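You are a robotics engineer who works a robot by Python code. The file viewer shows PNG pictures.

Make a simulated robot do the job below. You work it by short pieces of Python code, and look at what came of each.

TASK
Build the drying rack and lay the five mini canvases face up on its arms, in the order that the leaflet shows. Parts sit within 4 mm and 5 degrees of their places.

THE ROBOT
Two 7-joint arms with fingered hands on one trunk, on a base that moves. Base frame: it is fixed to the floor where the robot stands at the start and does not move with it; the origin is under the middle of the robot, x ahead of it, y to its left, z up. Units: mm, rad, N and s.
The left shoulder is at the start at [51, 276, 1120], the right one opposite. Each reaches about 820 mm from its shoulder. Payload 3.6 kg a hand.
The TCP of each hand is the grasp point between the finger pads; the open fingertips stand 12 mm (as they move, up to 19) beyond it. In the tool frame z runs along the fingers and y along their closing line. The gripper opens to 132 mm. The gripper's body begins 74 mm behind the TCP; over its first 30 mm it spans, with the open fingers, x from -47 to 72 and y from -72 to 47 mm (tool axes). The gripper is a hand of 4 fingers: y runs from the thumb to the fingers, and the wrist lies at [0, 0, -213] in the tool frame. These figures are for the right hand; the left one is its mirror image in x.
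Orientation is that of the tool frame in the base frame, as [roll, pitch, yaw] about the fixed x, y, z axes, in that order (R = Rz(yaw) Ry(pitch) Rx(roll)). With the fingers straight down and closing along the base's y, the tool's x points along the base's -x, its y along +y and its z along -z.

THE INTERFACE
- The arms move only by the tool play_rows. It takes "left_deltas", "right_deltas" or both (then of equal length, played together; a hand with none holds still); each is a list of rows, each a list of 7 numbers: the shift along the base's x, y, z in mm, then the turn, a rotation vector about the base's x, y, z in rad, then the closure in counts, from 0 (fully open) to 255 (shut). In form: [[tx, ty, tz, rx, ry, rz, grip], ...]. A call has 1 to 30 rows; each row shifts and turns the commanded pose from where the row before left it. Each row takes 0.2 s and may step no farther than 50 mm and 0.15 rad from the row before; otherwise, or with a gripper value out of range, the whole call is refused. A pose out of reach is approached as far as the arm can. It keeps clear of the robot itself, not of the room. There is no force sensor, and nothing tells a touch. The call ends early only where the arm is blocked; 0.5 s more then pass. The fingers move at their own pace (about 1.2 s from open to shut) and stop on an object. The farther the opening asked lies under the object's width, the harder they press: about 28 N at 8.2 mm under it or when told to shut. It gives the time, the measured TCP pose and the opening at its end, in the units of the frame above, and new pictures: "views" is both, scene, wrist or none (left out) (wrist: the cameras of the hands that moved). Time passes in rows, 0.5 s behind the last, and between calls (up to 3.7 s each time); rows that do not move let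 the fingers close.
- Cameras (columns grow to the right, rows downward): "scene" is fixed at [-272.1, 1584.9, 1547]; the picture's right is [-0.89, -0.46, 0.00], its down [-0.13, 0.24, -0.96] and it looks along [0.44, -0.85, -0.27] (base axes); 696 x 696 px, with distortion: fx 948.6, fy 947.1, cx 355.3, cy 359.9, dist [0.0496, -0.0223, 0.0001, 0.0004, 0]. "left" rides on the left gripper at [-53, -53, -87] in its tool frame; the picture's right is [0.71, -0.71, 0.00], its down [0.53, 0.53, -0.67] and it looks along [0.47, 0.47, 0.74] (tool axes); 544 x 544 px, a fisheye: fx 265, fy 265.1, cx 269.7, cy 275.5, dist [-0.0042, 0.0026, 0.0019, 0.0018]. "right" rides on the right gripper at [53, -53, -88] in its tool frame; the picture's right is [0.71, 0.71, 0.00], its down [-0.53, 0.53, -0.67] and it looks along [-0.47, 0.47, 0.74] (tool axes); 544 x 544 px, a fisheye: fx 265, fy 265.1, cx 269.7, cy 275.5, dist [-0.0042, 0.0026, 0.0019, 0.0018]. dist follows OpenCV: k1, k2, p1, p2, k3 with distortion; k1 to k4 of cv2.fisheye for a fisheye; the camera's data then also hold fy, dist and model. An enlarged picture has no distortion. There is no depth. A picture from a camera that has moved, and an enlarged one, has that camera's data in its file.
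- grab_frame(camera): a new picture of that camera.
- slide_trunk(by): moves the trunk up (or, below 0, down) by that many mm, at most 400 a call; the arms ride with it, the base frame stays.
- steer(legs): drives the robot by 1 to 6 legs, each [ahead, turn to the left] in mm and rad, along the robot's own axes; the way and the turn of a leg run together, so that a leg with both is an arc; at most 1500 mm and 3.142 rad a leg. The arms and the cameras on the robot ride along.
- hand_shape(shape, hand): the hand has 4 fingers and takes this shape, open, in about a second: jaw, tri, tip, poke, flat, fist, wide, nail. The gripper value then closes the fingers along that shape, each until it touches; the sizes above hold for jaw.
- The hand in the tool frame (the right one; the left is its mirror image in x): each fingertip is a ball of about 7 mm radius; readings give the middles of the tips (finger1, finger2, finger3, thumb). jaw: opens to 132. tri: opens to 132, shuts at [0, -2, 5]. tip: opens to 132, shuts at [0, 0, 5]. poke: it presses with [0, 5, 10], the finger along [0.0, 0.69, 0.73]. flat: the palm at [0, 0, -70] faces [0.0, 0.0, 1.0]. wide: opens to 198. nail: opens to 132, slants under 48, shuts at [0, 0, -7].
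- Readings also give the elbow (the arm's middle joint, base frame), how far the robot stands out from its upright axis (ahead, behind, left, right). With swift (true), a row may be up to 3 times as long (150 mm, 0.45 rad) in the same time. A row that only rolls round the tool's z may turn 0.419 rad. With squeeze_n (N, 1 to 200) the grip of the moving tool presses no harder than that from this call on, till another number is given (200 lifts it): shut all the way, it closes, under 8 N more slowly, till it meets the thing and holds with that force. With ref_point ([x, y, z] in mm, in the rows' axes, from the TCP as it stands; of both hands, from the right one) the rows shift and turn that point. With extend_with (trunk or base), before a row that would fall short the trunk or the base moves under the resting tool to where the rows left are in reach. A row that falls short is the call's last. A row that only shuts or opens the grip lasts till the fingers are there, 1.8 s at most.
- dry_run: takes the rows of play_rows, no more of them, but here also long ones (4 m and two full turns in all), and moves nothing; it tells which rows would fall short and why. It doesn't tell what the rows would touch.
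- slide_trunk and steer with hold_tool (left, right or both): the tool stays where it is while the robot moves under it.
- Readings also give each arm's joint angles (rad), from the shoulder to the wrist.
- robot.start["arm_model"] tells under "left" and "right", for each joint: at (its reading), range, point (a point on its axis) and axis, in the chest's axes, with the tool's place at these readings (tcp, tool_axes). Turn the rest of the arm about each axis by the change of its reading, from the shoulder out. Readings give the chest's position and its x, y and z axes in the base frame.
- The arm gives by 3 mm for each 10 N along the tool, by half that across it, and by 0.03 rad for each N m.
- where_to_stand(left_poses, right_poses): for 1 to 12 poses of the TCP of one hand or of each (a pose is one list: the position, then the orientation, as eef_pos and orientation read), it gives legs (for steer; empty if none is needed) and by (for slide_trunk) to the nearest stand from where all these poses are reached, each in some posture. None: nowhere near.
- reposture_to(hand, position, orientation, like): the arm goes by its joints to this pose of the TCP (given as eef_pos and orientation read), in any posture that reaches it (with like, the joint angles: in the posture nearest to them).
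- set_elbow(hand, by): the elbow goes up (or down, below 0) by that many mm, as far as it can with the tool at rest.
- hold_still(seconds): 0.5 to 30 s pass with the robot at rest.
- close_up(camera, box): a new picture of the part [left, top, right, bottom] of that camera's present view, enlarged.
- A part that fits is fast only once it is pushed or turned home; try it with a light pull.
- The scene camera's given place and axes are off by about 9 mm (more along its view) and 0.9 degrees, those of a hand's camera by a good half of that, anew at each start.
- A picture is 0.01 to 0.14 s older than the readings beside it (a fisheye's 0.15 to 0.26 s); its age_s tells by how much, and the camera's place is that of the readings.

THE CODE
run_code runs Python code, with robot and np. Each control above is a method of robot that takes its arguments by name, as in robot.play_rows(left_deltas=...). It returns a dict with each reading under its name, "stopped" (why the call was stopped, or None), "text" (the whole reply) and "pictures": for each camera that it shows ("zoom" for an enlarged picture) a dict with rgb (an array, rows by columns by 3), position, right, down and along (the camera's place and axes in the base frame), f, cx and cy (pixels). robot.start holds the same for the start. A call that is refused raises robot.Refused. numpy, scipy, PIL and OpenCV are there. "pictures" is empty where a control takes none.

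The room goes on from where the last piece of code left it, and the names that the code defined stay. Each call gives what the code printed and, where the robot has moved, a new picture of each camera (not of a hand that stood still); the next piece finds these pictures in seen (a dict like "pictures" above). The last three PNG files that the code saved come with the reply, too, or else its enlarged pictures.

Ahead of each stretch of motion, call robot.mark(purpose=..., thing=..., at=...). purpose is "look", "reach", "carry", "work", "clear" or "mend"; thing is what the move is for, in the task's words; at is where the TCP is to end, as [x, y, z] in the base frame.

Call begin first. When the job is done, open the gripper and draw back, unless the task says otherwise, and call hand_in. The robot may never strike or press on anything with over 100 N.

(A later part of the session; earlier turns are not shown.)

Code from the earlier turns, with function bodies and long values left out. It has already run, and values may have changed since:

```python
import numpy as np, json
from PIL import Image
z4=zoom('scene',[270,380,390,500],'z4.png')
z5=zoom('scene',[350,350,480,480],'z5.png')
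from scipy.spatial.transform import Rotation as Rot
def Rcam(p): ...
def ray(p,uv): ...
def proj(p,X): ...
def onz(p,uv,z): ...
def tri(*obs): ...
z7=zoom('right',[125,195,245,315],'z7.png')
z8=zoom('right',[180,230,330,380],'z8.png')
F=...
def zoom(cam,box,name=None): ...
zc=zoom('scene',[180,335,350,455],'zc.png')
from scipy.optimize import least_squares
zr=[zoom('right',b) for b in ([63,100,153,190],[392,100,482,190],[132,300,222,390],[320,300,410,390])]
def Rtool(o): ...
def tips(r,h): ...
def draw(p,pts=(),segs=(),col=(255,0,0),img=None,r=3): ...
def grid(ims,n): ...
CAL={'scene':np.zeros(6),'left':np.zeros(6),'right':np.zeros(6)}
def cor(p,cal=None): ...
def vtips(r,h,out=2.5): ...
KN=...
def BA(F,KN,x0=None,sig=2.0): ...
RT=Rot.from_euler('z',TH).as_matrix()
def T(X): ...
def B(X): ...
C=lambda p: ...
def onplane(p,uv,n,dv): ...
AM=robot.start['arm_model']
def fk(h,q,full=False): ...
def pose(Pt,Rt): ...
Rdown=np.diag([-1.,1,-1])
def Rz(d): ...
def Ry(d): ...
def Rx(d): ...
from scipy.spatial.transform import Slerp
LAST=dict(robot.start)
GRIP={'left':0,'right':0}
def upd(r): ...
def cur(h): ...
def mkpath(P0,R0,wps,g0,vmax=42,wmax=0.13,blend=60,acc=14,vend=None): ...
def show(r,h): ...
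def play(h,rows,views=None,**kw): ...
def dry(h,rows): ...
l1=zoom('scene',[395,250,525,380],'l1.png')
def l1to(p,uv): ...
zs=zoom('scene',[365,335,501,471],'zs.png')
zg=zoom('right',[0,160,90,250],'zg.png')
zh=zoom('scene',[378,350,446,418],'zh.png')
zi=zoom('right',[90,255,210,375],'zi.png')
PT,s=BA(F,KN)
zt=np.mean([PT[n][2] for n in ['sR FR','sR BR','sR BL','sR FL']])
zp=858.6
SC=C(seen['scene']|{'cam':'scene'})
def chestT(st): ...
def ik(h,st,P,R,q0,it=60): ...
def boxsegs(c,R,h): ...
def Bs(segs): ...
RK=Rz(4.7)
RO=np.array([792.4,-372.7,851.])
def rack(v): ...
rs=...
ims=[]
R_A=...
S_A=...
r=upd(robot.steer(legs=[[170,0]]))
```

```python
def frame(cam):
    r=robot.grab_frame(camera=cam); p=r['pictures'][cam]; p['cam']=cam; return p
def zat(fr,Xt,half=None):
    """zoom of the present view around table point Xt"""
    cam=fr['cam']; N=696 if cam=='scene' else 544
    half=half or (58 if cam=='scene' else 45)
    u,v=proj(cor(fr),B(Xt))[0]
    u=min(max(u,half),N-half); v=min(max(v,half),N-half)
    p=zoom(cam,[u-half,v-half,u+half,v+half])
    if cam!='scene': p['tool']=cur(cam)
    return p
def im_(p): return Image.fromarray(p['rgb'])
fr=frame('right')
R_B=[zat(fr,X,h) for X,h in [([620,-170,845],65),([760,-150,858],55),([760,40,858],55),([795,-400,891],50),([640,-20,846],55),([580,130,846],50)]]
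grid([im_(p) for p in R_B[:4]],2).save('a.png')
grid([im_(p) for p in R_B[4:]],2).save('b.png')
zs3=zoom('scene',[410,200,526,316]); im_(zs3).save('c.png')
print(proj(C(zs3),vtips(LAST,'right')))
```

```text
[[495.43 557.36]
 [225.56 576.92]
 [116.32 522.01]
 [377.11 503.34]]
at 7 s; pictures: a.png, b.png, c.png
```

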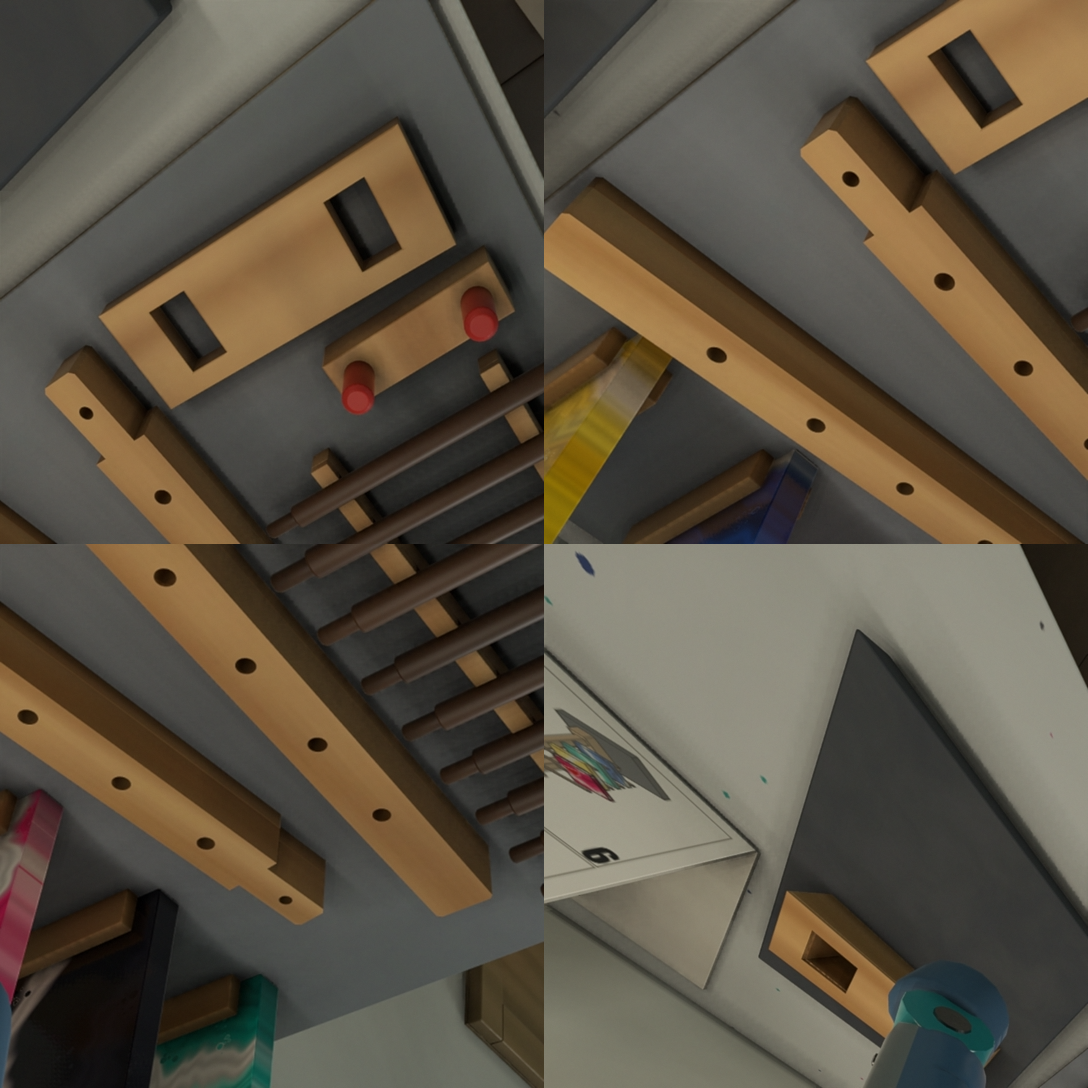

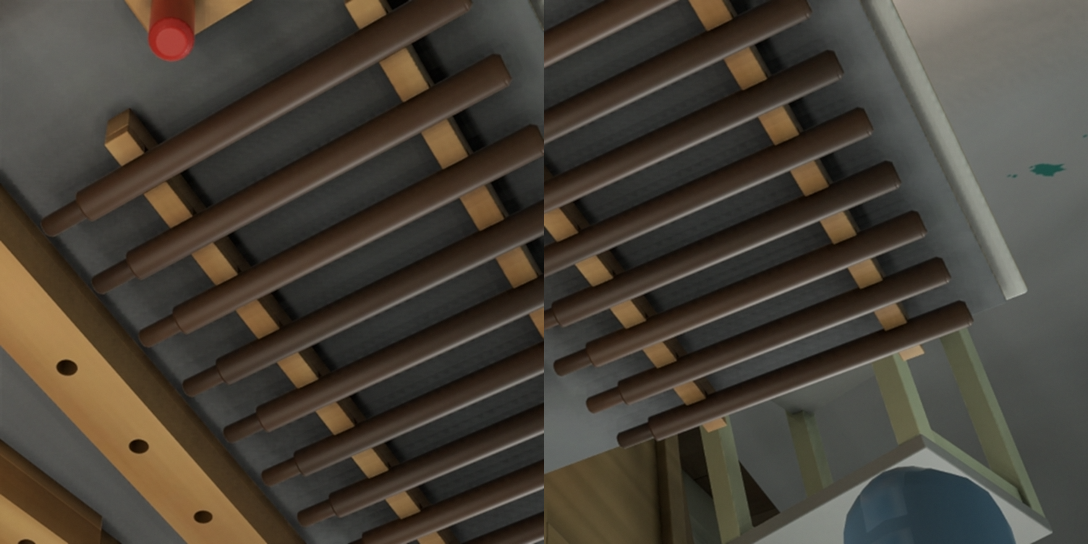

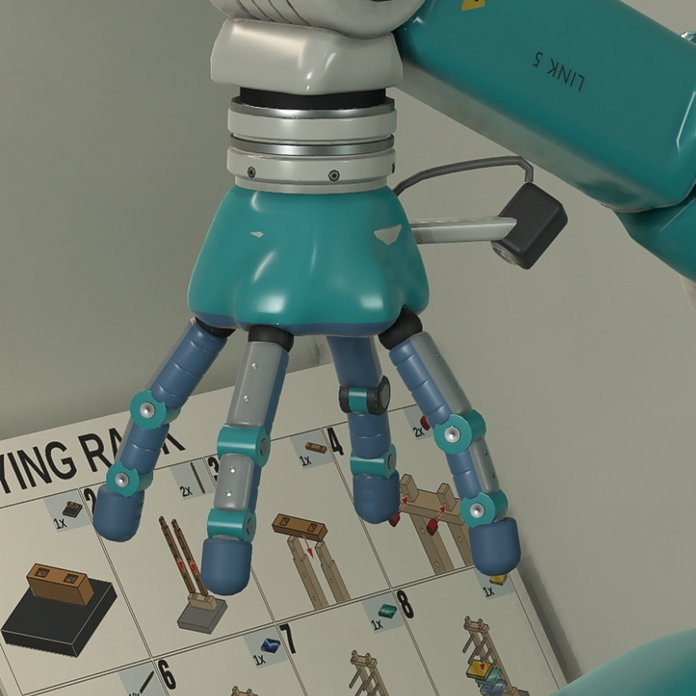

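```python
from scipy import ndimage as ndi
def gray(p):
    if 'g' not in p: p['g']=ndi.gaussian_filter(p['rgb'].astype(float),(0.8,0.8,0))
    return p['g']
def blob(p,uv,rad,thr=0.5):
    """centre of a dark elliptic hole near uv (rad ~ its larger semi-axis, px)"""
    g=gray(p)[...,0]; H,W=g.shape; u,v=uv
    for it in range(2):
        R=int(rad*1.5+4)
        if not(R<u<W-R-1 and R<v<H-R-1): return None
        u0,v0=int(u)-R,int(v)-R; w=g[v0:v0+2*R+1,u0:u0+2*R+1]
        w4=ndi.zoom(w,4,order=1,grid_mode=True,mode='nearest')
        bg=np.percentile(w,75); c=w[R-2:R+3,R-2:R+3]; lo=c.min()
        if lo>0.6*bg: return None
        m=w4<(thr*bg+(1-thr)*max(lo,0.25*bg))
        lab,n=ndi.label(m); iy,ix=np.unravel_index(c.argmin(),c.shape)
        l=lab[(R-2+iy)*4+2,(R-2+ix)*4+2]
        m=ndi.binary_fill_holes(lab==l)
        if l==0 or m[0].any() or m[-1].any() or m[:,0].any() or m[:,-1].any(): return None
        yy,xx=np.nonzero(m); u=u0+(xx.mean()+.5)/4-.5; v=v0+(yy.mean()+.5)/4-.5
    return np.array([u,v])
PT['post2 h4']=PT['post2 h3']+(PT['post2 h3']-PT['post2 h2']); PT['post2 h5']=PT['post2 h3']+2*(PT['post2 h3']-PT['post2 h2'])
pics=[z4,z5,zs,zh,z7,z8,zi,zr[2]]+R_A+S_A+R_B
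holes=[n for n in PT if n.startswith('post')]
for n in holes:
    obs=[]; used=set()
    for p in sorted(pics,key=lambda p:-p['f']):
        key=(p['cam'],tuple(np.round(p['position'],-1)))
        if key in used: continue
        q=cor(p); dist=np.linalg.norm(PT[n]-q['position']); uv=proj(q,PT[n])[0]
        b=blob(p,uv,p['f']*4/dist*1.1)
        if b is not None and np.linalg.norm(b-uv)<8: obs.append((p,b)); used.add(key)
    F[n]=obs; print(n,[(p['cam'],(b-proj(cor(p),PT[n])[0]).round(1)) for p,b in obs])
    if len(obs)<2: del F[n]
F.pop('stand c',None)
a=R_B[0]; F['cap c1'].append((a,(398,123))); F['cap c2'].append((a,(100,316))); F['cap c3'].append((a,(172,409)))
F['pegA top'].append((a,(357,401))); F['pegB top'].append((a,(482,324)))
a=R_B[3]
for n,uv in {'blk FR top':(242,347),'blk BR top':(225,405),'sR FR':(265,386),'sR BR':(258,418),'sR BL':(306,449),'sR FL':(314,421),'base FR':(314,86)}.items(): F[n].append((a,uv))
T2=vtips(LAST,'right')
KN+=[(zs3,T2[i],uv,3) for i,uv in enumerate([(496,557),(226,577),(117,522),(377,503)])]
PT,s=BA(F,KN,sig=1.0)
for n in PT: print(n,T(PT[n]),np.array([ (proj(cor(p),PT[n])[0]-uv) for p,uv in F[n]]).round(1).tolist())
Image.new('RGB',(8,8)).save('a.png')
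```

```text
post1 pinhole [('scene', array([-1.2, -0.7])), ('right', array([0.1, 0.2])), ('right', array([-0.4, -0.6]))]
post1 h5 [('scene', array([-0.2, -0.1])), ('right', array([-0.2, -0.5])), ('right', array([-0.3, -1.1]))]
post1 h4 [('scene', array([-0.2, -0.7])), ('right', array([0.5, 0.6])), ('right', array([1.3, 0. ]))]
post1 h3 [('scene', array([-1.1,  0.2])), ('right', array([-0.4, -0.1])), ('right', array([ 0.2, -0.6]))]
post1 h2 [('scene', array([-0.,  0.])), ('right', array([-0.4, -0.8])), ('right', array([ 0.5, -1.1]))]
post1 h1 [('scene', array([-0.5, -0.2])), ('right', array([-1.1, -0.7])), ('right', array([-0.1, -0.9]))]
post2 pinhole [('scene', array([-0.9, -0.1])), ('right', array([-0.6, -0.4])), ('right', array([0.2, 0.5]))]
post2 h1 [('scene', array([-0.4, -0.1])), ('right', array([-1.3, -0.8])), ('right', array([-2.5, -0.7]))]
post2 h2 [('scene', array([-0.5, -0.2])), ('right', array([0.2, 0.4])), ('right', array([-0.8,  0. ]))]
post2 h3 [('scene', array([-0.2, -0.1])), ('right', array([-0.9, -0.9])), ('right', array([-1.1, -0.3]))]
post2 h4 [('scene', array([ 0.5, -0.2])), ('right', array([-1.4, -0.9]))]
post2 h5 [('scene', array([ 1.2, -0.1])), ('right', array([-1.7, -1.4]))]
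scene [-7.07 -0.45 -4.08] [ 0.69 -0.31  0.38]
left [1.29 2.69 0.88] [-0.04 -0.04  0.21]
right [ 0.51 -2.14 16.21] [-0.4  -0.38 -0.26]
cost 46.078178482259716 260
pegA top [ 609.36 -131.69  877.56] [[0.5, 0.7], [-0.9, 1.6], [0.3, -0.2]]
pegB top [ 548.84 -132.06  877.51] [[2.4, 0.5], [-0.4, 0.2], [-0.1, 0.9]]
post1 pinhole [ 722.08 -186.06  860.73] [[0.2, 0.1], [-0.0, 0.2], [-0.2, 0.2]]
post1 h5 [ 722.88 -134.3   860.48] [[0.2, 0.1], [0.1, 0.0], [-0.2, 0.1]]
post1 h4 [723.59 -84.24 860.39] [[0.2, 0.0], [0.4, 0.0], [-0.5, 0.1]]
post1 h3 [724.43 -34.24 860.19] [[0.2, 0.1], [0.3, -0.1], [-0.4, 0.4]]
post1 h2 [725.2   15.74 860.01] [[0.3, 0.2], [0.2, 0.1], [-0.4, 0.3]]
post1 h1 [725.99  65.79 859.83] [[0.3, 0.2], [0.2, 0.1], [-0.4, 0.4]]
post2 pinhole [795.58  91.   860.2 ] [[0.0, -0.0], [0.4, 0.3], [-0.4, -0.3]]
post2 h1 [ 828.21 -158.94  861.08] [[-0.2, -0.2], [-0.0, 0.0], [0.1, -0.3]]
post2 h2 [ 821.76 -109.26  860.9 ] [[-0.2, -0.2], [-0.1, -0.3], [0.2, 0.0]]
post2 h3 [815.34 -59.61 860.67] [[-0.1, -0.1], [0.2, 0.2], [-0.1, -0.4]]
arm0 butt [530.55 194.35 847.22] [[-1.2, -0.6], [-0.6, -0.7], [0.5, 0.3]]
arm0 tip [697.19 195.28 847.52] [[0.2, 0.3], [-0.3, 0.9]]
arm9 butt [529.85 -83.95 848.29] [[0.0, 0.0], [-0.0, 0.0]]
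arm9 tip [697.64 -84.01 847.86] [[0.4, 0.5], [-0.4, 1.1]]
cap c1 [ 543.37 -204.48  844.04] [[1.7, 0.6], [-0.5, 1.0], [-0.1, 0.1]]
cap c2 [ 692.27 -212.21  845.22] [[-0.3, -0.2], [0.0, -0.2], [0.1, -0.2]]
cap c3 [ 695.5  -162.12  844.24] [[-1.0, -0.7], [0.1, -0.6], [0.3, -0.4]]
arm1 butt [530.21 163.39 847.52] [[1.1, 0.1], [0.4, -1.0], [-1.0, -0.0]]
arm2 butt [530.38 132.83 847.7 ] [[0.1, -0.2], [0.8, -1.3], [-0.3, -0.1]]
arm3 butt [530.77 101.98 847.96] [[-1.3, -0.5], [0.6, -1.0], [2.6, 0.0]]
arm4 butt [530.33  71.03 848.43] [[-0.9, -0.2], [1.0, -0.5], [1.6, -0.2]]
blk FR top [ 768.59 -454.82  892.64] [[-0.2, -0.3], [-0.3, -1.0], [1.8, -0.0]]
blk BR top [ 828.21 -450.64  892.76] [[0.1, 0.3], [-1.0, 2.0], [0.7, -0.4]]
blk FR bot [ 768.39 -454.69  853.78] [[-0.2, -0.2], [0.3, -0.7]]
sR FR [ 781.47 -435.19  892.7 ] [[0.1, 0.1], [-1.8, 0.1], [3.3, 0.3]]
sR BR [ 813.01 -432.57  892.92] [[-0.2, -0.1], [0.2, 0.1], [0.2, -3.1]]
sR BL [ 809.8  -399.99  893.11] [[0.0, -0.1], [1.1, -0.5], [-3.0, 0.5]]
sR FL [ 778.27 -403.12  892.9 ] [[0.2, 0.1], [-0.2, -0.3], [-0.1, 2.7]]
base FR [ 611.6  -494.41  852.41] [[-0.4, -0.2], [-0.3, -0.4], [1.0, 0.1]]
green near top [864.95 163.55 956.92] [[-0.2, -0.5], [0.2, -0.7]]
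green near bot [866.77 162.41 830.71] [[-0.3, -0.7], [0.4, -1.8]]
pink near top [862.85  -5.38 957.5 ] [[0.3, 1.2], [-0.3, 1.2]]
black far top [990.9   79.59 957.16] [[0.0, 0.1], [-0.1, 0.2]]
post2 h4 [808.76  -9.91 860.58] [[-0.1, -0.1], [0.1, -0.1]]
post2 h5 [802.25  39.74 860.4 ] [[-0.1, -0.1], [0.1, -0.1]]
at 7 s; pictures: a.png
```

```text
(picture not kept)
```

```python
def tiny(): Image.new('RGB',(8,8)).save('a.png')
def mark(purpose,thing,Pt): robot.mark(purpose=purpose,thing=thing,at=[float(x) for x in B(Pt)])
Rp1=Rz(44.1)@Rdown
G1=np.array([723.0,-125,852.])
rows,tj=mkpath(*cur('right'),[(G1+[-10,-5,170],Rp1,110),(G1+[0,0,55],Rp1,135)],0,blend=80)
dry('right',rows)
mark('reach','first post',G1)
r=play('right',rows)
print(LAST['right_fingertips'])
```

```text
11 rows; every row is in reach
right fingertips at the last pose, as now bent (base frame): [[617.0, -318.0, 902.0], [640.0, -219.0, 902.0], [739.0, -243.0, 902.0], [716.0, -343.0, 902.0]]
right t 10.6 stopped None P [ 723.75 -125.24  907.5 ] z [-0.  0. -1.] w 62.5 q [ 1.38  1.06 -1.2   1.62 -1.53  1.55  1.86] elb [ 554. -362. 1126.]
[[37.7, -0.3, 5.6], [0.4, 38.6, 4.9], [-38.1, -0.5, 5.0], [0.3, -38.3, 5.3]]
at 11 s; pictures: scene, right
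```

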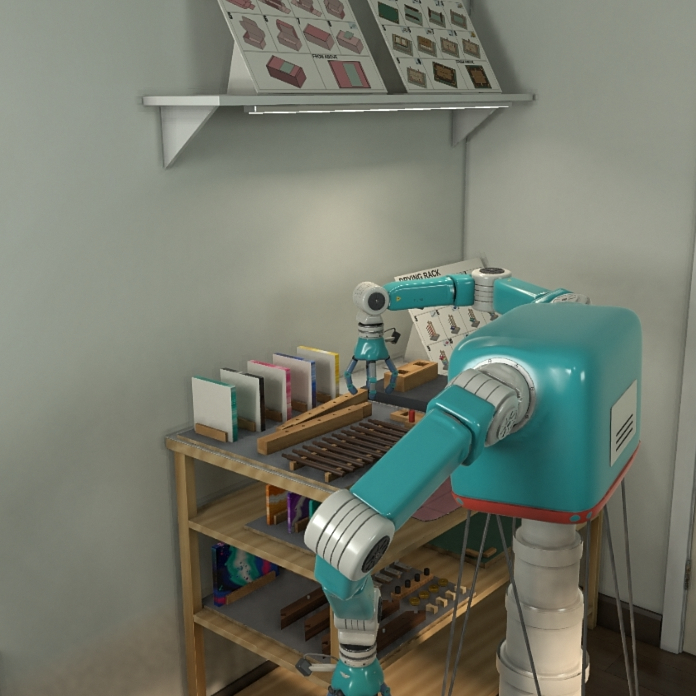

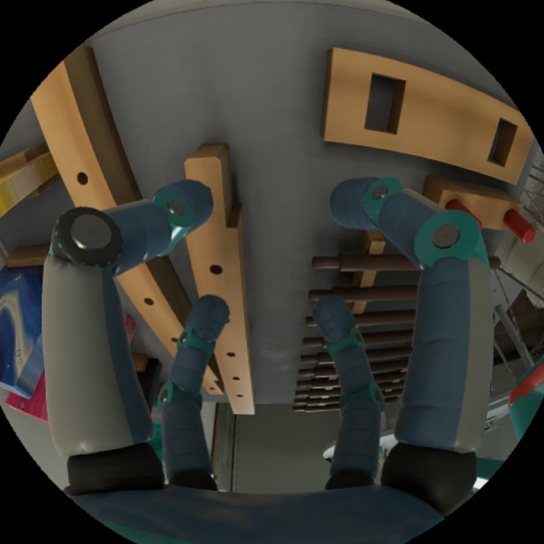

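```python
fs=frame('scene'); fr=frame('right')
S_C=[zoom('scene',b) for b in ([250,370,366,486],[330,330,446,446])]
def post_segs(p1,p5,z):
    a=(np.array(p5)-p1); a[2]=0; a/=np.linalg.norm(a); R=np.c_[np.cross(a,[0,0,1]),a,[0,0,1]]
    return boxsegs(np.array(p1)+a*(153-75)-[0,0,15],R,np.array([15,153,15]))
segs=post_segs(PT['post1 h1'],PT['post1 h5'],0)+post_segs(PT['post2 h1'],PT['post2 h5'],0)
pts=np.array(list(PT.values()))
grid([draw(C(p),pts,segs) for p in S_C],2).save('a.png')
R_C=[zoom('right',b) for b in ([130,130,300,300],[170,280,320,430],[300,30,530,260],[280,230,460,410])]
grid([draw(C(p),pts) for p in R_C],2).save('b.png')
```

```text
at 11 s; pictures: a.png, b.png
```

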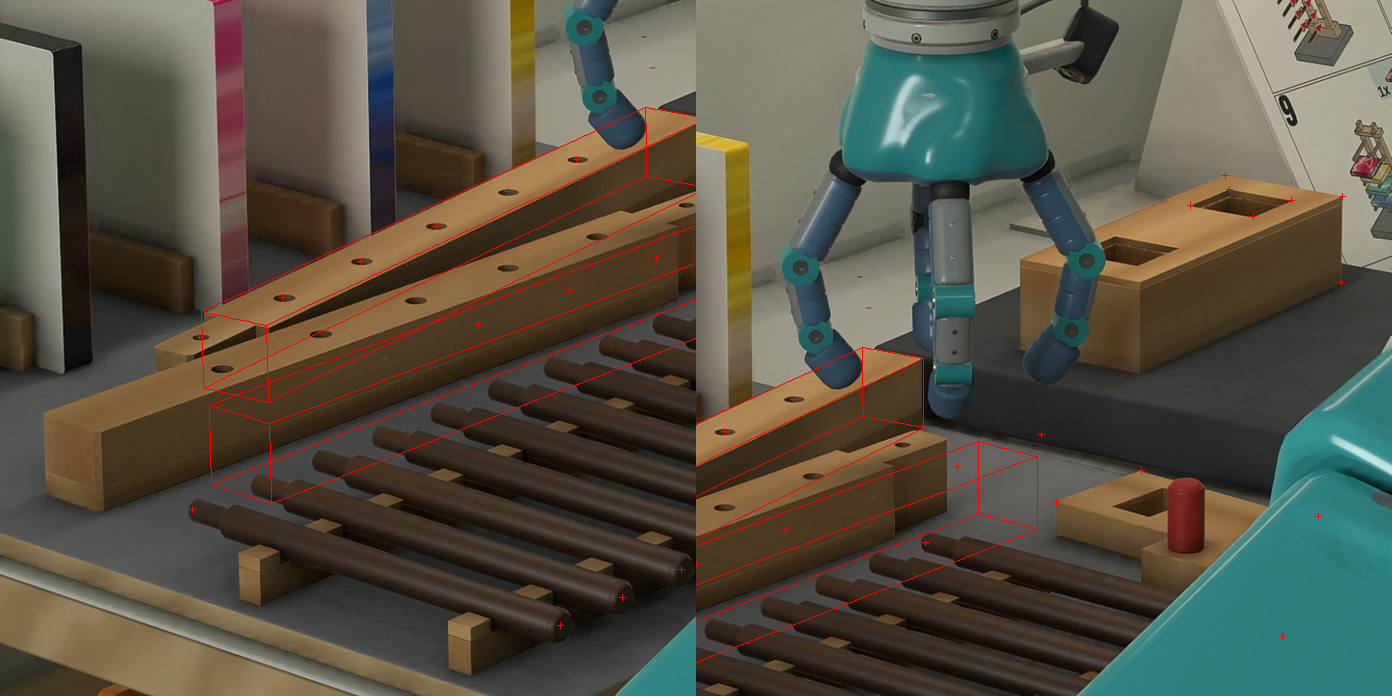

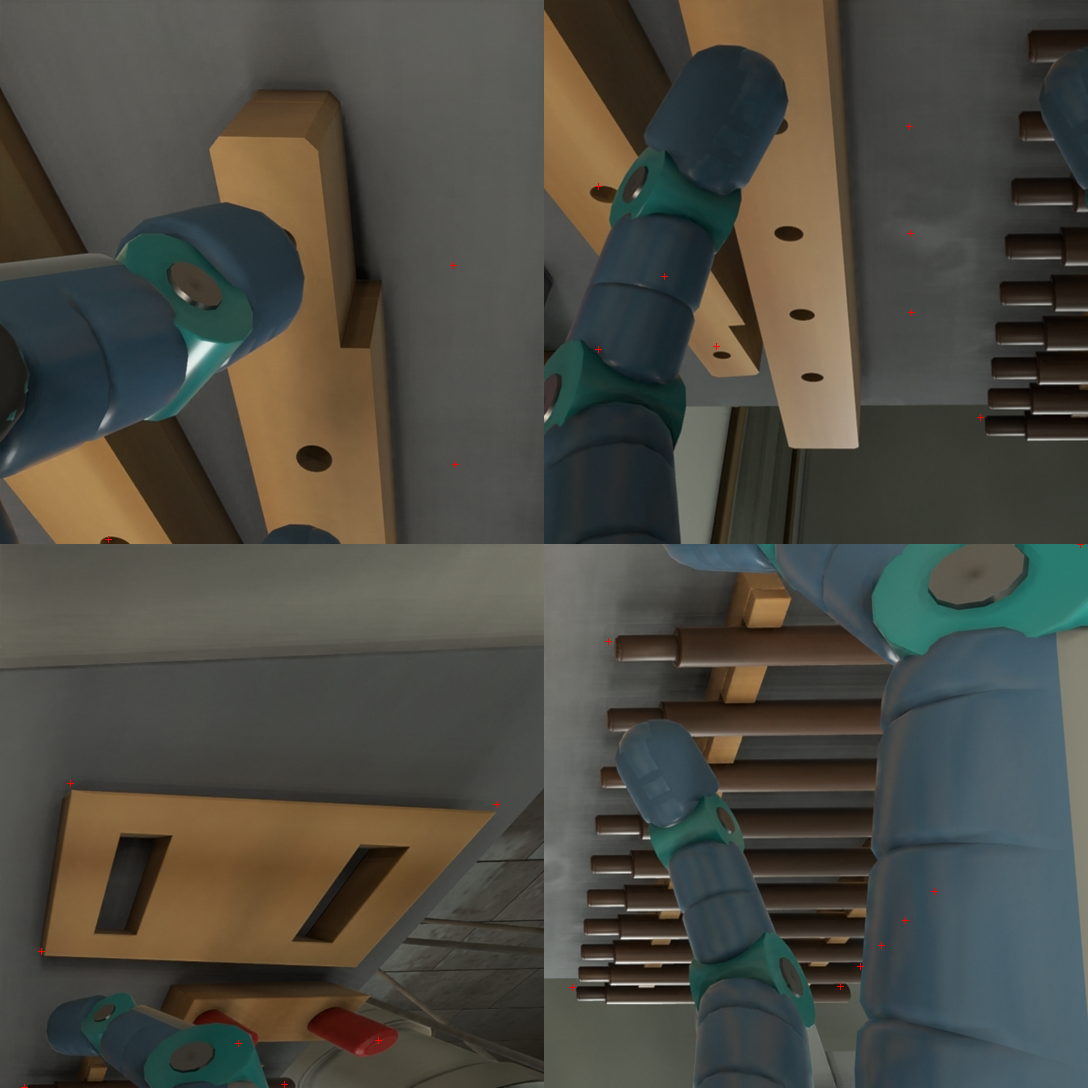

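```python
VN={}
def vkey(p): return (p['cam'],)+tuple(np.round(p['position'],1))
def cor(p,cal=None,vn=None):
    c=(cal or CAL)[p['cam']].copy()
    v=(VN if vn is None else vn).get(vkey(p))
    if v is not None: c=c+v
    R=Rcam(p); q={k:p[k] for k in p if k not in('g',)}
    q['position']=np.array(p['position'])+R@c[:3]
    R2=R@Rot.from_rotvec(c[3:]).as_matrix()
    q['right'],q['down'],q['along']=R2.T
    return q
def BA(F,KN,sig=1.0,extra=None,verbose=True):
    names=list(F); cams=['scene','left','right']
    X0=np.array([tri(*[(cor(p),uv) for p,uv in F[n]])[0] for n in names])
    pri={'scene':np.array([9,9,15,.016,.016,.016]),'left':np.array([5,5,10,.009,.009,.009]),'right':np.array([5,5,10,.009,.009,.009])}
    allp={}
    for i,n in enumerate(names):
        for p,uv in F[n]: allp.setdefault(id(p),[p,[],[],[],[]]); e=allp[id(p)]; e[1].append(i); e[2].append(uv); e[3].append(sig*(0.5 if n.startswith('post') or n.startswith('h_') else 1.5))
    K0=np.array([P for p,P,uv,s in KN])
    for j,(p,P,uv,s) in enumerate(KN):
        allp.setdefault(id(p),[p,[],[],[],[]]); e=allp[id(p)]; e[1].append(len(names)+j); e[2].append(uv); e[3].append(s)
    vk=sorted({vkey(e[0]) for e in allp.values() if e[0]['cam']!='scene'})
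    pv=np.array([.35,.35,.35,.001,.001,.001]); nv=6*len(vk)
    def res(x):
        cal={c:x[6*i:6*i+6] for i,c in enumerate(cams)}; vn={k:x[18+6*i:24+6*i] for i,k in enumerate(vk)}
        X=np.r_[x[18+nv:].reshape(-1,3),K0]; r=[cal[c]/pri[c] for c in cams]+[v/pv for v in vn.values()]
        for p,idx,uv,sg,_ in allp.values():
            r.append(((proj(cor(p,cal,vn),X[idx])-np.array(uv,float))/np.array(sg)[:,None]).ravel())
        if extra: r.append(extra(dict(zip(names,X))))
        return np.concatenate(r)
    x=np.r_[np.concatenate([CAL[c] for c in cams]),np.zeros(nv),X0.ravel()]
    s=least_squares(res,x,loss='soft_l1',x_scale='jac',f_scale=2)
    cov=np.linalg.pinv(s.jac.T@s.jac); sd=np.sqrt(np.diag(cov))
    for i,c in enumerate(cams):
        CAL[c]=s.x[6*i:6*i+6]
        if verbose: print(c,CAL[c][:3],np.degrees(CAL[c][3:]),'sd',sd[6*i:6*i+3],np.degrees(sd[6*i+3:6*i+6]))
    for i,k in enumerate(vk):
        VN[k]=s.x[18+6*i:24+6*i]
        if verbose: print(k,VN[k][:3],VN[k][3:]*1000)
    print('cost',s.cost,len(s.fun))
    return dict(zip(names,s.x[18+nv:].reshape(-1,3))),s
def addholes(n,p,uv,r=4):
    q=cor(p); d=np.linalg.norm(q['position']-(PT[n] if n in PT else B([750,-50,860])))
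    b=blob(p,uv,p['f']*r/d*1.1)
    if b is None: print('no blob',n); return
    F.setdefault(n,[]).append((p,b))
R_C.append(zoom('right',[40,130,140,230])); R_C.append(zoom('right',[100,250,200,350]))
for n,uv in zip(['h1','h2','h3','h4','h5'],[(222,369),(320,334),(415,300),(508,268),(597,237)]): addholes('postN '+n,S_C[0],uv)
for n,uv in zip(['h1','h2','h3'],[(268,377),(258,314),(245,233)]): addholes('postN '+n,R_C[1],uv,3.5)
addholes('postN h5',R_C[0],(314,458),5)
del F['postN h4']
addholes('post2 pinhole',R_C[1],(177,355)); addholes('post2 h3',R_C[1],(58,193))
for n,p in (('post2 h1',R_C[4]),('post2 h2',R_C[5])): addholes(n,p,proj(cor(p),PT[n])[0]+[2,5],5)
F['cap c2'].append((R_C[2],(71,246))); F['cap c1'].append((R_C[2],(497,268))); F['cap c3'].append((R_C[2],(44,410)))
F['pegB top'].append((R_C[2],(381,501)))
T3=vtips(LAST,'right',out=0)
print(proj(C(S_C[1]),T3))
PT,s=BA(F,KN)
for n in PT:
    if n.startswith(('post','cap','peg','s')): print(n,T(PT[n]),np.array([ (proj(cor(p),PT[n])[0]-uv) for p,uv in F[n]]).round(1).tolist())
tiny()
```

```text
no blob post2 h3
no blob post2 h1
no blob post2 h2
[[341.46 366.76]
 [253.39 397.38]
 [145.68 370.09]
 [237.29 340.2 ]]
scene [-1.97 -3.72 -1.56] [ 0.6  -0.44  0.4 ] sd [4.15 4.73 3.55] [0.14 0.12 0.09]
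left [1.44 2.24 1.62] [-0.22 -0.08  0.17] sd [1.38 1.31 1.29] [0.33 0.35 0.25]
right [-0.66 -2.42 16.46] [-0.46 -0.13 -0.28] sd [0.7  0.66 0.68] [0.09 0.08 0.11]
('left', np.float64(472.3), np.float64(-45.9), np.float64(1127.9)) [0.01 0.01 0.  ] [-0.05 -0.02  0.04]
('right', np.float64(256.7), np.float64(-377.7), np.float64(1241.2)) [ 0.06  0.08 -0.24] [-0.55 -0.08 -0.55]
('right', np.float64(257.0), np.float64(-377.4), np.float64(1241.5)) [-0.06  0.03 -0.12] [-0.22 -0.32 -0.43]
('right', np.float64(427.0), np.float64(-377.0), np.float64(1241.8)) [0.12 0.18 0.15] [-0.65  0.61  0.86]
('right', np.float64(659.7), np.float64(-354.4), np.float64(995.5)) [-0.12 -0.32  0.23] [ 1.66 -0.21  0.11]
cost 40.96145747910995 316
pegA top [ 608.76 -130.96  878.  ] [[0.4, 0.7], [-0.7, 1.6], [0.3, -0.7]]
pegB top [ 548.46 -131.32  878.14] [[1.9, 0.2], [-0.2, 0.9], [-0.1, 0.9], [-0.4, -0.7]]
post1 pinhole [ 721.19 -184.74  861.2 ] [[0.1, 0.1], [-0.1, 0.0], [0.0, 0.1]]
post1 h5 [ 721.9  -133.07  861.05] [[0.1, 0.1], [-0.1, -0.0], [0.0, 0.1]]
post1 h4 [722.5  -83.1  861.05] [[0.1, -0.0], [0.2, -0.1], [-0.2, 0.1]]
post1 h3 [723.22 -33.16 860.95] [[0.1, 0.1], [0.0, -0.2], [-0.1, 0.3]]
post1 h2 [723.86  16.75 860.87] [[0.1, 0.1], [0.0, 0.0], [-0.1, 0.2]]
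post1 h1 [724.51  66.74 860.8 ] [[0.2, 0.2], [-0.0, 0.0], [-0.1, 0.2]]
post2 pinhole [793.78  92.11 861.27] [[0.1, -0.1], [0.2, 0.3], [0.1, -0.2], [-0.2, -0.2]]
post2 h1 [ 826.91 -157.36  861.57] [[-0.1, -0.1], [-0.1, -0.1], [0.2, -0.1]]
post2 h2 [ 820.48 -107.93  861.39] [[-0.1, -0.1], [-0.0, -0.1], [0.1, -0.0]]
post2 h3 [813.9  -58.27 861.34] [[-0.1, -0.0], [-0.1, 0.1], [0.1, -0.2]]
cap c1 [ 543.09 -203.54  844.55] [[1.2, 0.4], [-0.0, 1.6], [0.0, -0.0], [-0.3, -0.6]]
cap c2 [ 692.38 -210.96  844.97] [[-1.9, 0.8], [-0.3, 0.0], [-0.9, -0.1], [1.6, 0.1]]
cap c3 [ 694.9  -161.22  844.5 ] [[-1.1, -0.5], [-0.2, -0.8], [-0.3, -1.1], [0.6, 1.2]]
sR FR [ 780.77 -433.02  892.77] [[-0.0, 0.0], [-1.8, 0.1], [2.9, -0.0]]
sR BR [ 812.04 -430.02  893.1 ] [[-0.5, -0.2], [0.6, 0.4], [-0.0, -3.1]]
sR BL [ 808.69 -397.53  893.31] [[0.1, -0.1], [1.7, -0.3], [-3.0, 0.5]]
sR FL [ 777.5  -401.14  892.96] [[0.4, 0.1], [-0.1, -0.5], [-0.4, 2.4]]
post2 h4 [807.31  -8.76 861.32] [[-0.1, -0.1], [0.0, -0.1]]
post2 h5 [800.71  40.8  861.25] [[-0.1, -0.1], [0.1, -0.2]]
postN h1 [763.54 111.81 861.2 ] [[-0.2, -0.2], [0.2, -0.2]]
postN h2 [761.99  61.76 861.17] [[-0.1, -0.1], [0.1, -0.1]]
postN h3 [760.38  11.78 861.09] [[0.1, 0.1], [-0.1, 0.1]]
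postN h5 [757.06 -88.32 861.03] [[0.3, 0.2], [-0.1, 0.1]]
at 11 s; pictures: a.png
```

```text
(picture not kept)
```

```python
CMD={}
def go(h,wps,start=None,hold=0,**kw):
    pk={k:kw.pop(k) for k in list(kw) if k in('vmax','wmax','blend','acc','vend')}
    P0,R0=start or cur(h)
    rows,tj=mkpath(P0,R0,wps,GRIP[h],**pk)
    tail=kw.pop('tail',[])
    rows=rows+[[0,0,0,0,0,0,g] for g in tail]
    return play(h,rows,**kw)
Rp1=Rz(45-1.85)@Rdown
G1=np.array([757.0,-89,853.])
mark('reach','first post',G1)
r=go('right',[(G1+[0,0,40],Rp1,146),(G1,Rp1,146)],blend=15,vmax=25,acc=10,vend=6,tail=[255])
print(LAST['right_fingertips'])
fr=frame('right'); fs=frame('scene')
a=zat(fs,G1+[0,0,30]); b=zoom('right',[150,120,390,360])
grid([im_(a),im_(b)],2).save('a.png')
```

```text
right t 13.3 stopped None P [756.04 -89.53 852.  ] z [-0. -0. -1.] w 44.5 q [ 1.35  0.87 -1.25  1.38 -1.61  1.48  1.81] elb [ 577. -315. 1093.]
[[28.1, -0.2, 5.0], [0.2, 27.1, 4.2], [-27.4, 0.3, 5.0], [0.5, -28.1, 3.3]]
at 13 s; pictures: scene, right, a.png
```

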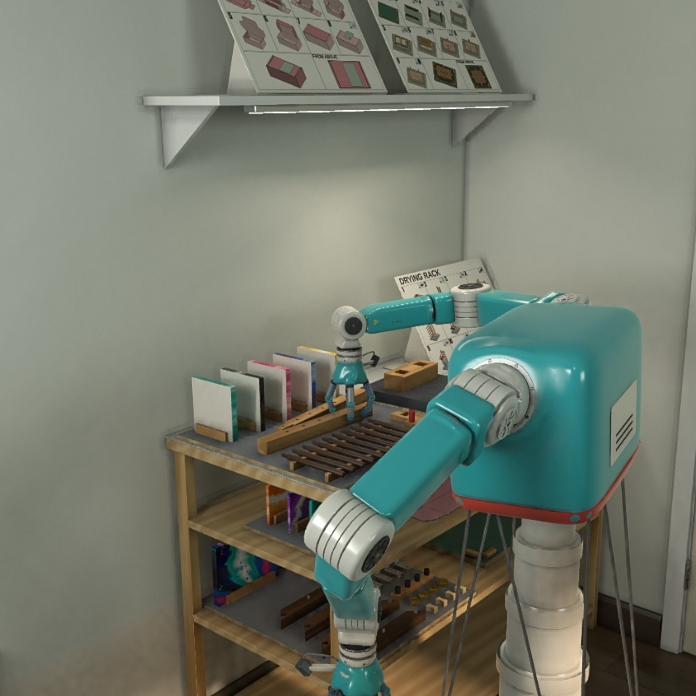

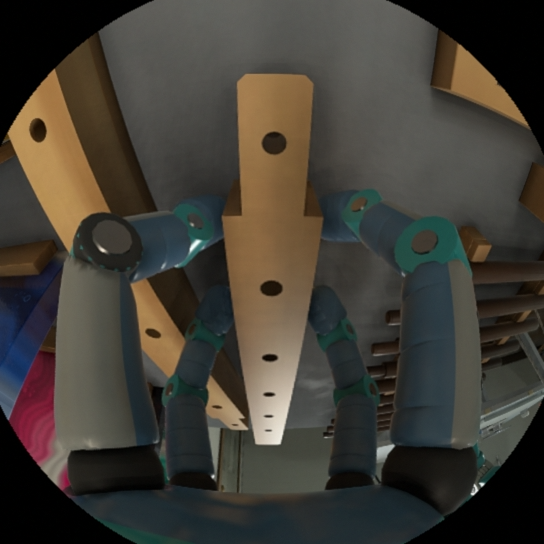

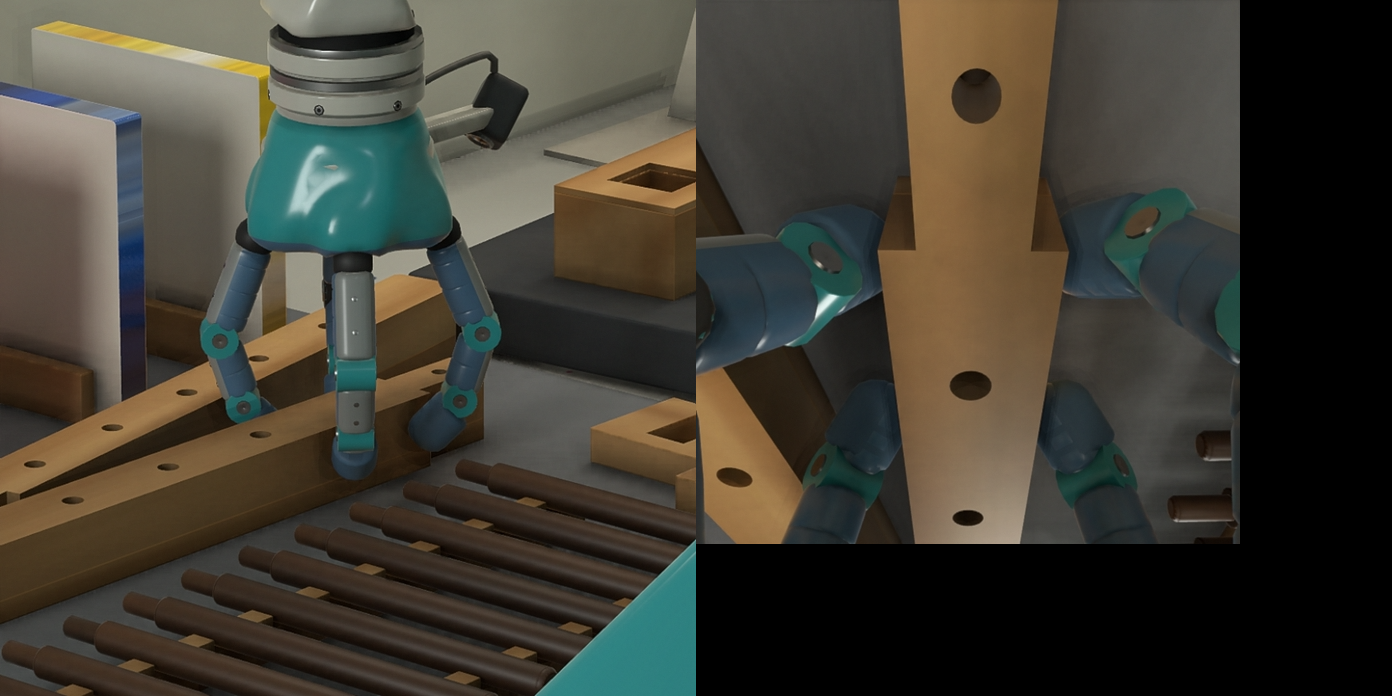

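```python
def autoblob(fr,X,r=4,half=45):
    """zoom on base-frame point X and return (picture, centre of the dark hole)"""
    p=zat(fr,T(X),half); q=cor(p); d=np.linalg.norm(q['position']-X)
    uv=proj(q,X)[0]; rad=p['f']*r/d*1.15
    if p['cam']!='scene':
        c=np.dot(X-q['position'],q['along'])/d; rad/=c*c
    # look for darkest place near the guess
    g=ndi.gaussian_filter(gray(p)[...,0],max(rad/4,1)); R=int(rad*1.2+6); u,v=int(uv[0]),int(uv[1])
    w=g[max(v-R,0):v+R,max(u-R,0):u+R]; iy,ix=np.unravel_index(w.argmin(),w.shape)
    return p,blob(p,(max(u-R,0)+ix,max(v-R,0)+iy),rad*1.3,thr=.5)
ax=(PT['postN h5']-PT['postN h1']); ax/=np.linalg.norm(ax)
HS={'h1':0,'h2':50,'h3':100,'h4':150,'h5':200,'pinhole':252}
D1={}
for n,sv in HS.items():
    X=PT['postN h1']+ax*sv; p,b=autoblob(fr,X); D1[n]=(p,b)
    print(n,b,None if b is None else (T(onz(cor(p),b,861.1))-T(X)))
for n in ('h1','h3','h5','pinhole'):
    X=PT['post2 '+n]
    try:
        p,b=autoblob(fr,X); D1['2'+n]=(p,b); print('post2',n,b,None if b is None else (T(onz(cor(p),b,861.2))-T(X)))
    except Exception as e: print(n,e)
pa=zoom('right',[210,60,340,190]); pb=zoom('right',[205,170,345,310]); pc=zoom('right',[223,370,313,460])
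grid([im_(pa),im_(pb),im_(pc)],3).save('a.png')
```

```text
h1 [266.72 224.58] [ 0.97 -6.93 -0.1 ]
h2 [265.88 226.44] [ 0.85 -5.98 -0.06]
h3 [263.69 227.86] [ 0.83 -4.95 -0.01]
h4 [261.06 231.01] [ 0.79 -3.75  0.03]
h5 [257.5  241.07] [ 0.74 -2.34  0.07]
pinhole [252.49 295.06] [ 0.74 -0.46  0.12]
post2 h1 None None
post2 h3 [300.68 224.05] [-0.21 -3.09 -0.14]
post2 h5 [293.25 218.43] [ 0.1  -5.61 -0.05]
post2 pinhole None None
at 13 s; pictures: a.png
```

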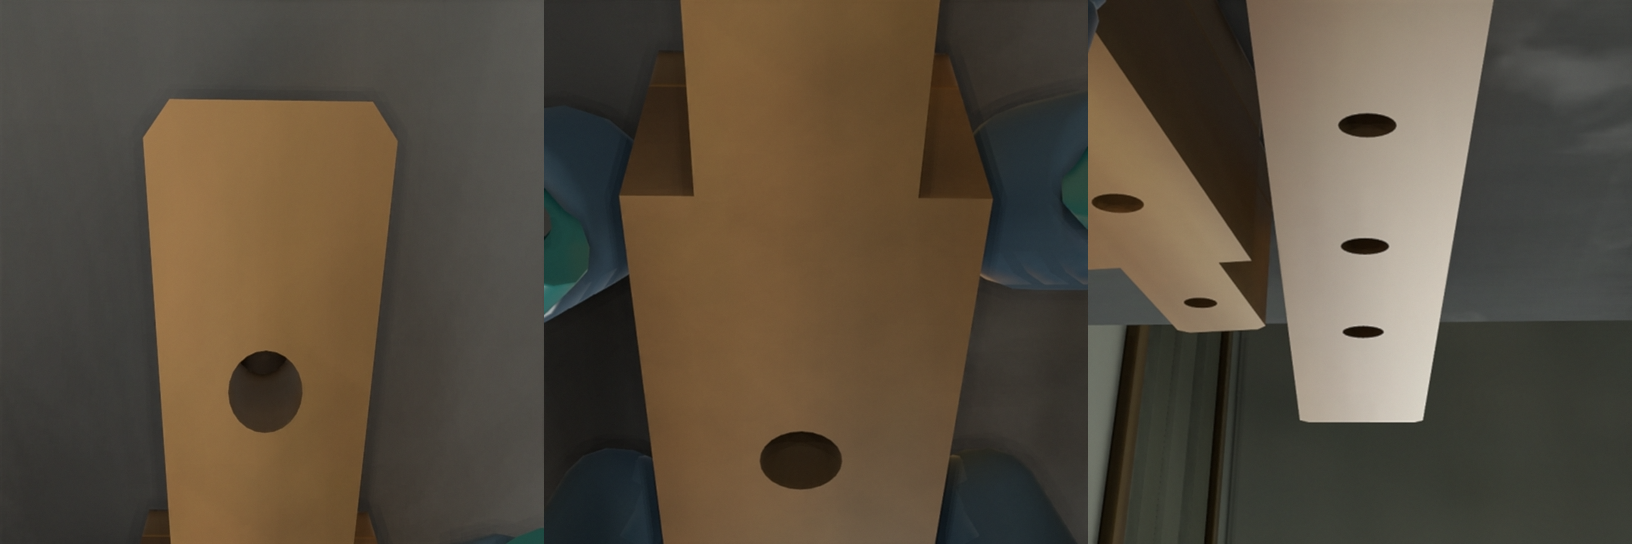

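```python
for n in ('h3','h5'): F['post2 '+n].append(D1['2'+n])
for n in ('h1','h2','h3','h5'): F['postN '+n].append(D1[n])
def extra(X):
    r=[]; zs_=[X[n][2] for n in X if n.startswith('post')]
    r+=list((np.array(zs_)-np.mean(zs_))/0.1)
    for a,b,d in (('post1 h1','post1 h5',200),('post2 h1','post2 h5',200),('postN h1','postN h5',200)): r.append((np.linalg.norm(X[a]-X[b])-d)/0.1)
    return np.array(r)
PT,s=BA(F,KN,extra=extra)
for n in PT:
    if n.startswith(('post2','postN','cap','peg','s','blk','arm')): print(n,T(PT[n]),np.array([ (proj(cor(p),PT[n])[0]-uv) for p,uv in F[n]]).round(1).tolist())
zp=PT['postN h3'][2]
for nm,p,uvs in (('tenon',pa,[(169,99),(373,102),(143,139),(398,142),(229,391),(302,391),(265,351),(265,432)]),('shoulder',pb,[(76,195),(149,196),(376,197),(447,198),(216,460),(298,460),(257,432),(257,489)]),('foot',pc,[(211,419),(335,420),(218,422),(329,422)])):
    print(nm,np.array([T(onz(cor(p),uv,zp)) for uv in uvs])[:,:2].round(2).tolist())
```

```text
scene [-3.08 -9.17 -5.31] [ 0.43 -0.42  0.33] sd [3.71 1.93 2.04] [0.06 0.11 0.05]
left [1.5  2.2  1.66] [-0.22 -0.11  0.2 ] sd [1.38 1.3  1.28] [0.32 0.35 0.24]
right [-0.37 -2.26 16.75] [-0.39 -0.17 -0.13] sd [0.59 0.53 0.57] [0.05 0.06 0.08]
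('left', np.float64(472.3), np.float64(-45.9), np.float64(1127.9)) [0.01 0.01 0.  ] [-0.05 -0.02  0.04]
('right', np.float64(256.7), np.float64(-377.7), np.float64(1241.2)) [ 0.11  0.09 -0.3 ] [-0.55  0.03 -0.39]
('right', np.float64(257.0), np.float64(-377.4), np.float64(1241.5)) [-0.02  0.03 -0.2 ] [-0.15 -0.12 -0.47]
('right', np.float64(427.0), np.float64(-377.0), np.float64(1241.8)) [-0.04  0.08  0.28] [-0.32  0.23  0.83]
('right', np.float64(659.7), np.float64(-354.4), np.float64(995.5)) [-0.35 -0.86  0.43] [ 3.21 -0.93  0.43]
('right', np.float64(701.5), np.float64(-326.6), np.float64(940.6)) [ 0.28  0.38 -0.16] [-0.85  0.72 -0.38]
cost 49.01576393100436 353
pegA top [ 608.71 -130.98  877.03] [[0.3, 0.7], [-0.7, 1.7], [0.3, -0.9]]
pegB top [ 548.32 -131.15  877.34] [[1.4, 0.3], [-0.1, 1.2], [0.1, 0.9], [-0.2, -1.2]]
post2 pinhole [794.57  92.02 859.7 ] [[0.0, 0.1], [0.2, 0.2], [0.1, -0.3], [-0.3, -0.2]]
post2 h1 [ 827.58 -157.75  859.69] [[-0.2, 0.0], [-0.0, -0.2], [0.2, -0.1]]
post2 h2 [ 821.09 -108.24  859.67] [[-0.1, -0.1], [-0.1, -0.1], [0.1, -0.0]]
post2 h3 [814.62 -58.52 859.68] [[-0.2, -0.1], [-0.1, 0.1], [-0.0, -0.1], [0.1, -0.0]]
arm0 butt [529.51 194.41 847.68] [[-0.9, -0.7], [-0.9, -0.8], [0.5, 0.4]]
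arm0 tip [696.14 195.88 847.47] [[0.3, 0.4], [-0.5, 1.0]]
arm9 butt [529.04 -83.44 848.13] [[-0.0, -0.0], [0.0, -0.1]]
arm9 tip [696.89 -83.27 847.06] [[0.5, 0.6], [-0.5, 1.1]]
cap c1 [ 542.66 -203.44  843.83] [[1.2, 0.1], [0.2, 1.9], [0.3, -0.0], [-0.5, -1.0]]
cap c2 [ 692.16 -211.26  843.75] [[-1.3, 0.4], [-0.2, -0.0], [-0.7, -0.3], [1.1, 0.2]]
cap c3 [ 694.86 -161.38  843.22] [[-0.9, -0.6], [-0.1, -0.8], [-0.1, -1.1], [0.2, 1.0]]
arm1 butt [529.17 163.57 847.9 ] [[1.2, 0.2], [0.2, -1.2], [-1.1, 0.0]]
arm2 butt [529.31 133.11 848.09] [[0.1, -0.2], [0.8, -1.3], [-0.4, -0.1]]
arm3 butt [529.72 102.45 848.35] [[-1.5, -0.6], [0.7, -0.8], [2.4, -0.0]]
arm4 butt [529.29  71.51 848.69] [[-1.0, -0.2], [1.2, -0.4], [1.6, -0.4]]
blk FR top [ 768.54 -453.8   890.66] [[-0.3, -0.4], [-0.4, -1.1], [1.3, 0.1]]
blk BR top [ 828.14 -449.58  890.49] [[0.3, 0.6], [-0.9, 1.8], [0.4, -0.3]]
blk FR bot [ 768.18 -453.51  851.79] [[-0.2, -0.2], [0.3, -0.7]]
sR FR [ 781.42 -434.2   890.71] [[0.1, 0.1], [-2.0, 0.0], [2.9, 0.4]]
sR BR [ 812.82 -431.25  890.94] [[-0.5, -0.2], [0.5, 0.4], [0.1, -2.7]]
sR BL [ 809.4  -398.62  891.23] [[0.1, -0.0], [1.6, -0.4], [-2.9, 0.8]]
sR FL [ 778.06 -402.12  891.01] [[0.4, 0.2], [-0.2, -0.5], [-0.3, 2.7]]
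post2 h4 [808.01  -8.94 859.68] [[-0.1, -0.0], [0.0, -0.2]]
post2 h5 [801.57  40.56 859.67] [[-0.2, -0.2], [-0.3, -0.3], [0.1, 0.0]]
postN h1 [764.4  111.62 859.7 ] [[-0.2, -0.1], [-0.1, -0.1], [0.2, -0.1]]
postN h2 [762.6   61.66 859.68] [[0.0, 0.1], [0.1, -0.2], [-0.1, 0.1]]
postN h3 [760.85  11.67 859.64] [[0.3, 0.2], [-0.0, -0.3], [-0.1, 0.3]]
postN h5 [757.28 -88.25 859.67] [[0.2, 0.1], [0.0, 0.3], [-0.0, -0.1]]
tenon [[761.78, -157.73], [747.9, -157.23], [763.81, -155.76], [745.96, -155.15], [758.54, -139.71], [752.34, -139.55], [755.45, -142.6], [755.53, -136.38]]
shoulder [[771.0, -118.42], [765.22, -118.19], [747.18, -117.65], [741.53, -117.42], [761.37, -88.36], [753.13, -88.16], [757.17, -92.14], [757.34, -84.01]]
foot [[782.08, 184.96], [751.76, 186.61], [780.57, 188.06], [753.23, 188.63]]
at 13 s; pictures: none, as the robot has not moved
```

```python
def H(P,R): M=np.eye(4); M[:3,:3]=R; M[:3,3]=P; return M
def inv(M): return np.linalg.inv(M)
def tf(M,X): return np.array(X,float)@M[:3,:3].T+M[:3,3]
def post_frame(h1,h5):
    z=T(h5)-T(h1); z[2]=0; z/=np.linalg.norm(z); x=np.array([0,0,-1.]); y=np.cross(z,x)
    return H(T(h1)-75*z+15*x,np.c_[x,y,z])
Wp=post_frame(PT['postN h1'],PT['postN h5'])
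HP=inv(H(*cur('right')))@Wp   # post in the hand
print(HP)
RK=Rz(4.6); SR=np.array([795.4,-416.5,891.])
tgt=H(SR+[0,0,20],RK)@inv(HP); print(tgt)
P0,R0=cur('right')
sl=Slerp([0,1],Rot.from_matrix([R0,tgt[:3,:3]]))
wps=[(P0+[0,0,90],R0,255),([765,-200,1190],sl(.55).as_matrix()),(tgt[:3,3]+[0,20,40],sl(.97).as_matrix()),(tgt[:3,3],tgt[:3,:3])]
rows,tj=mkpath(P0,R0,wps,255,blend=[40,90,25],vmax=38,wmax=.12,acc=10,vend=8)
for p,R in tj: print(p.round(),tf(H(p,R)@HP,[0,0,0]).round(),tf(H(p,R)@HP,[0,0,345]).round())
dry('right',rows)
```

```text
[[  -0.     -0.7     0.71 -197.74]
 [  -0.     -0.71   -0.7   193.02]
 [   1.     -0.      0.      7.22]
 [   0.      0.      0.      1.  ]]
[[   0.06    0.06    1.    788.22]
 [  -0.7    -0.71    0.08 -418.27]
 [   0.71   -0.7     0.   1187.33]
 [   0.      0.      0.      1.  ]]
[756. -90. 859.] [767. 187. 852.] [ 755. -158.  852.]
[756. -90. 876.] [767. 187. 869.] [ 755. -158.  869.]
[756. -90. 903.] [767. 187. 895.] [ 755. -158.  895.]
[756. -92. 936.] [763. 184. 925.] [ 756. -161.  930.]
[ 757. -100.  965.] [750. 175. 941.] [ 761. -169.  962.]
[ 758. -111.  990.] [734. 161. 947.] [ 766. -179.  992.]
[ 759. -122. 1015.] [720. 144. 952.] [ 772. -189. 1022.]
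[ 760. -133. 1040.] [707. 125. 956.] [ 777. -199. 1052.]
[ 760. -144. 1065.] [696. 104. 960.] [ 781. -207. 1083.]
[ 761. -155. 1090.] [688.  80. 964.] [ 785. -216. 1113.]
[ 762. -166. 1114.] [682.  54. 969.] [ 788. -223. 1144.]
[ 763. -178. 1139.] [678.  27. 974.] [ 791. -230. 1174.]
[ 764. -191. 1160.] [678.  -4. 976.] [ 793. -240. 1201.]
[ 766. -208. 1177.] [680. -40. 975.] [ 795. -251. 1223.]
[ 768. -228. 1190.] [685. -80. 972.] [ 797. -266. 1240.]
[ 771. -251. 1199.] [ 694. -124.  966.] [ 799. -284. 1253.]
[ 774. -277. 1204.] [ 705. -171.  959.] [ 800. -304. 1263.]
[ 777. -303. 1209.] [ 719. -218.  953.] [ 801. -324. 1271.]
[ 780. -329. 1214.] [ 734. -265.  949.] [ 801. -345. 1278.]
[ 783. -355. 1219.] [ 752. -311.  948.] [ 800. -365. 1285.]
[ 786. -381. 1224.] [ 771. -357.  949.] [ 799. -385. 1292.]
[ 788. -399. 1220.] [ 785. -388.  944.] [ 798. -400. 1288.]
[ 788. -410. 1204.] [ 791. -404.  928.] [ 797. -409. 1273.]
[ 788. -416. 1192.] [ 794. -413.  916.] [ 796. -414. 1261.]
[ 788. -418. 1187.] [ 795. -416.  911.] [ 795. -416. 1256.]
25 rows; every row is in reach
right fingertips at the last pose, as now bent (base frame): [[680.0, -600.0, 1208.0], [681.0, -600.0, 1169.0], [686.0, -561.0, 1168.0], [685.0, -561.0, 1208.0]]
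at 13 s; pictures: scene
```

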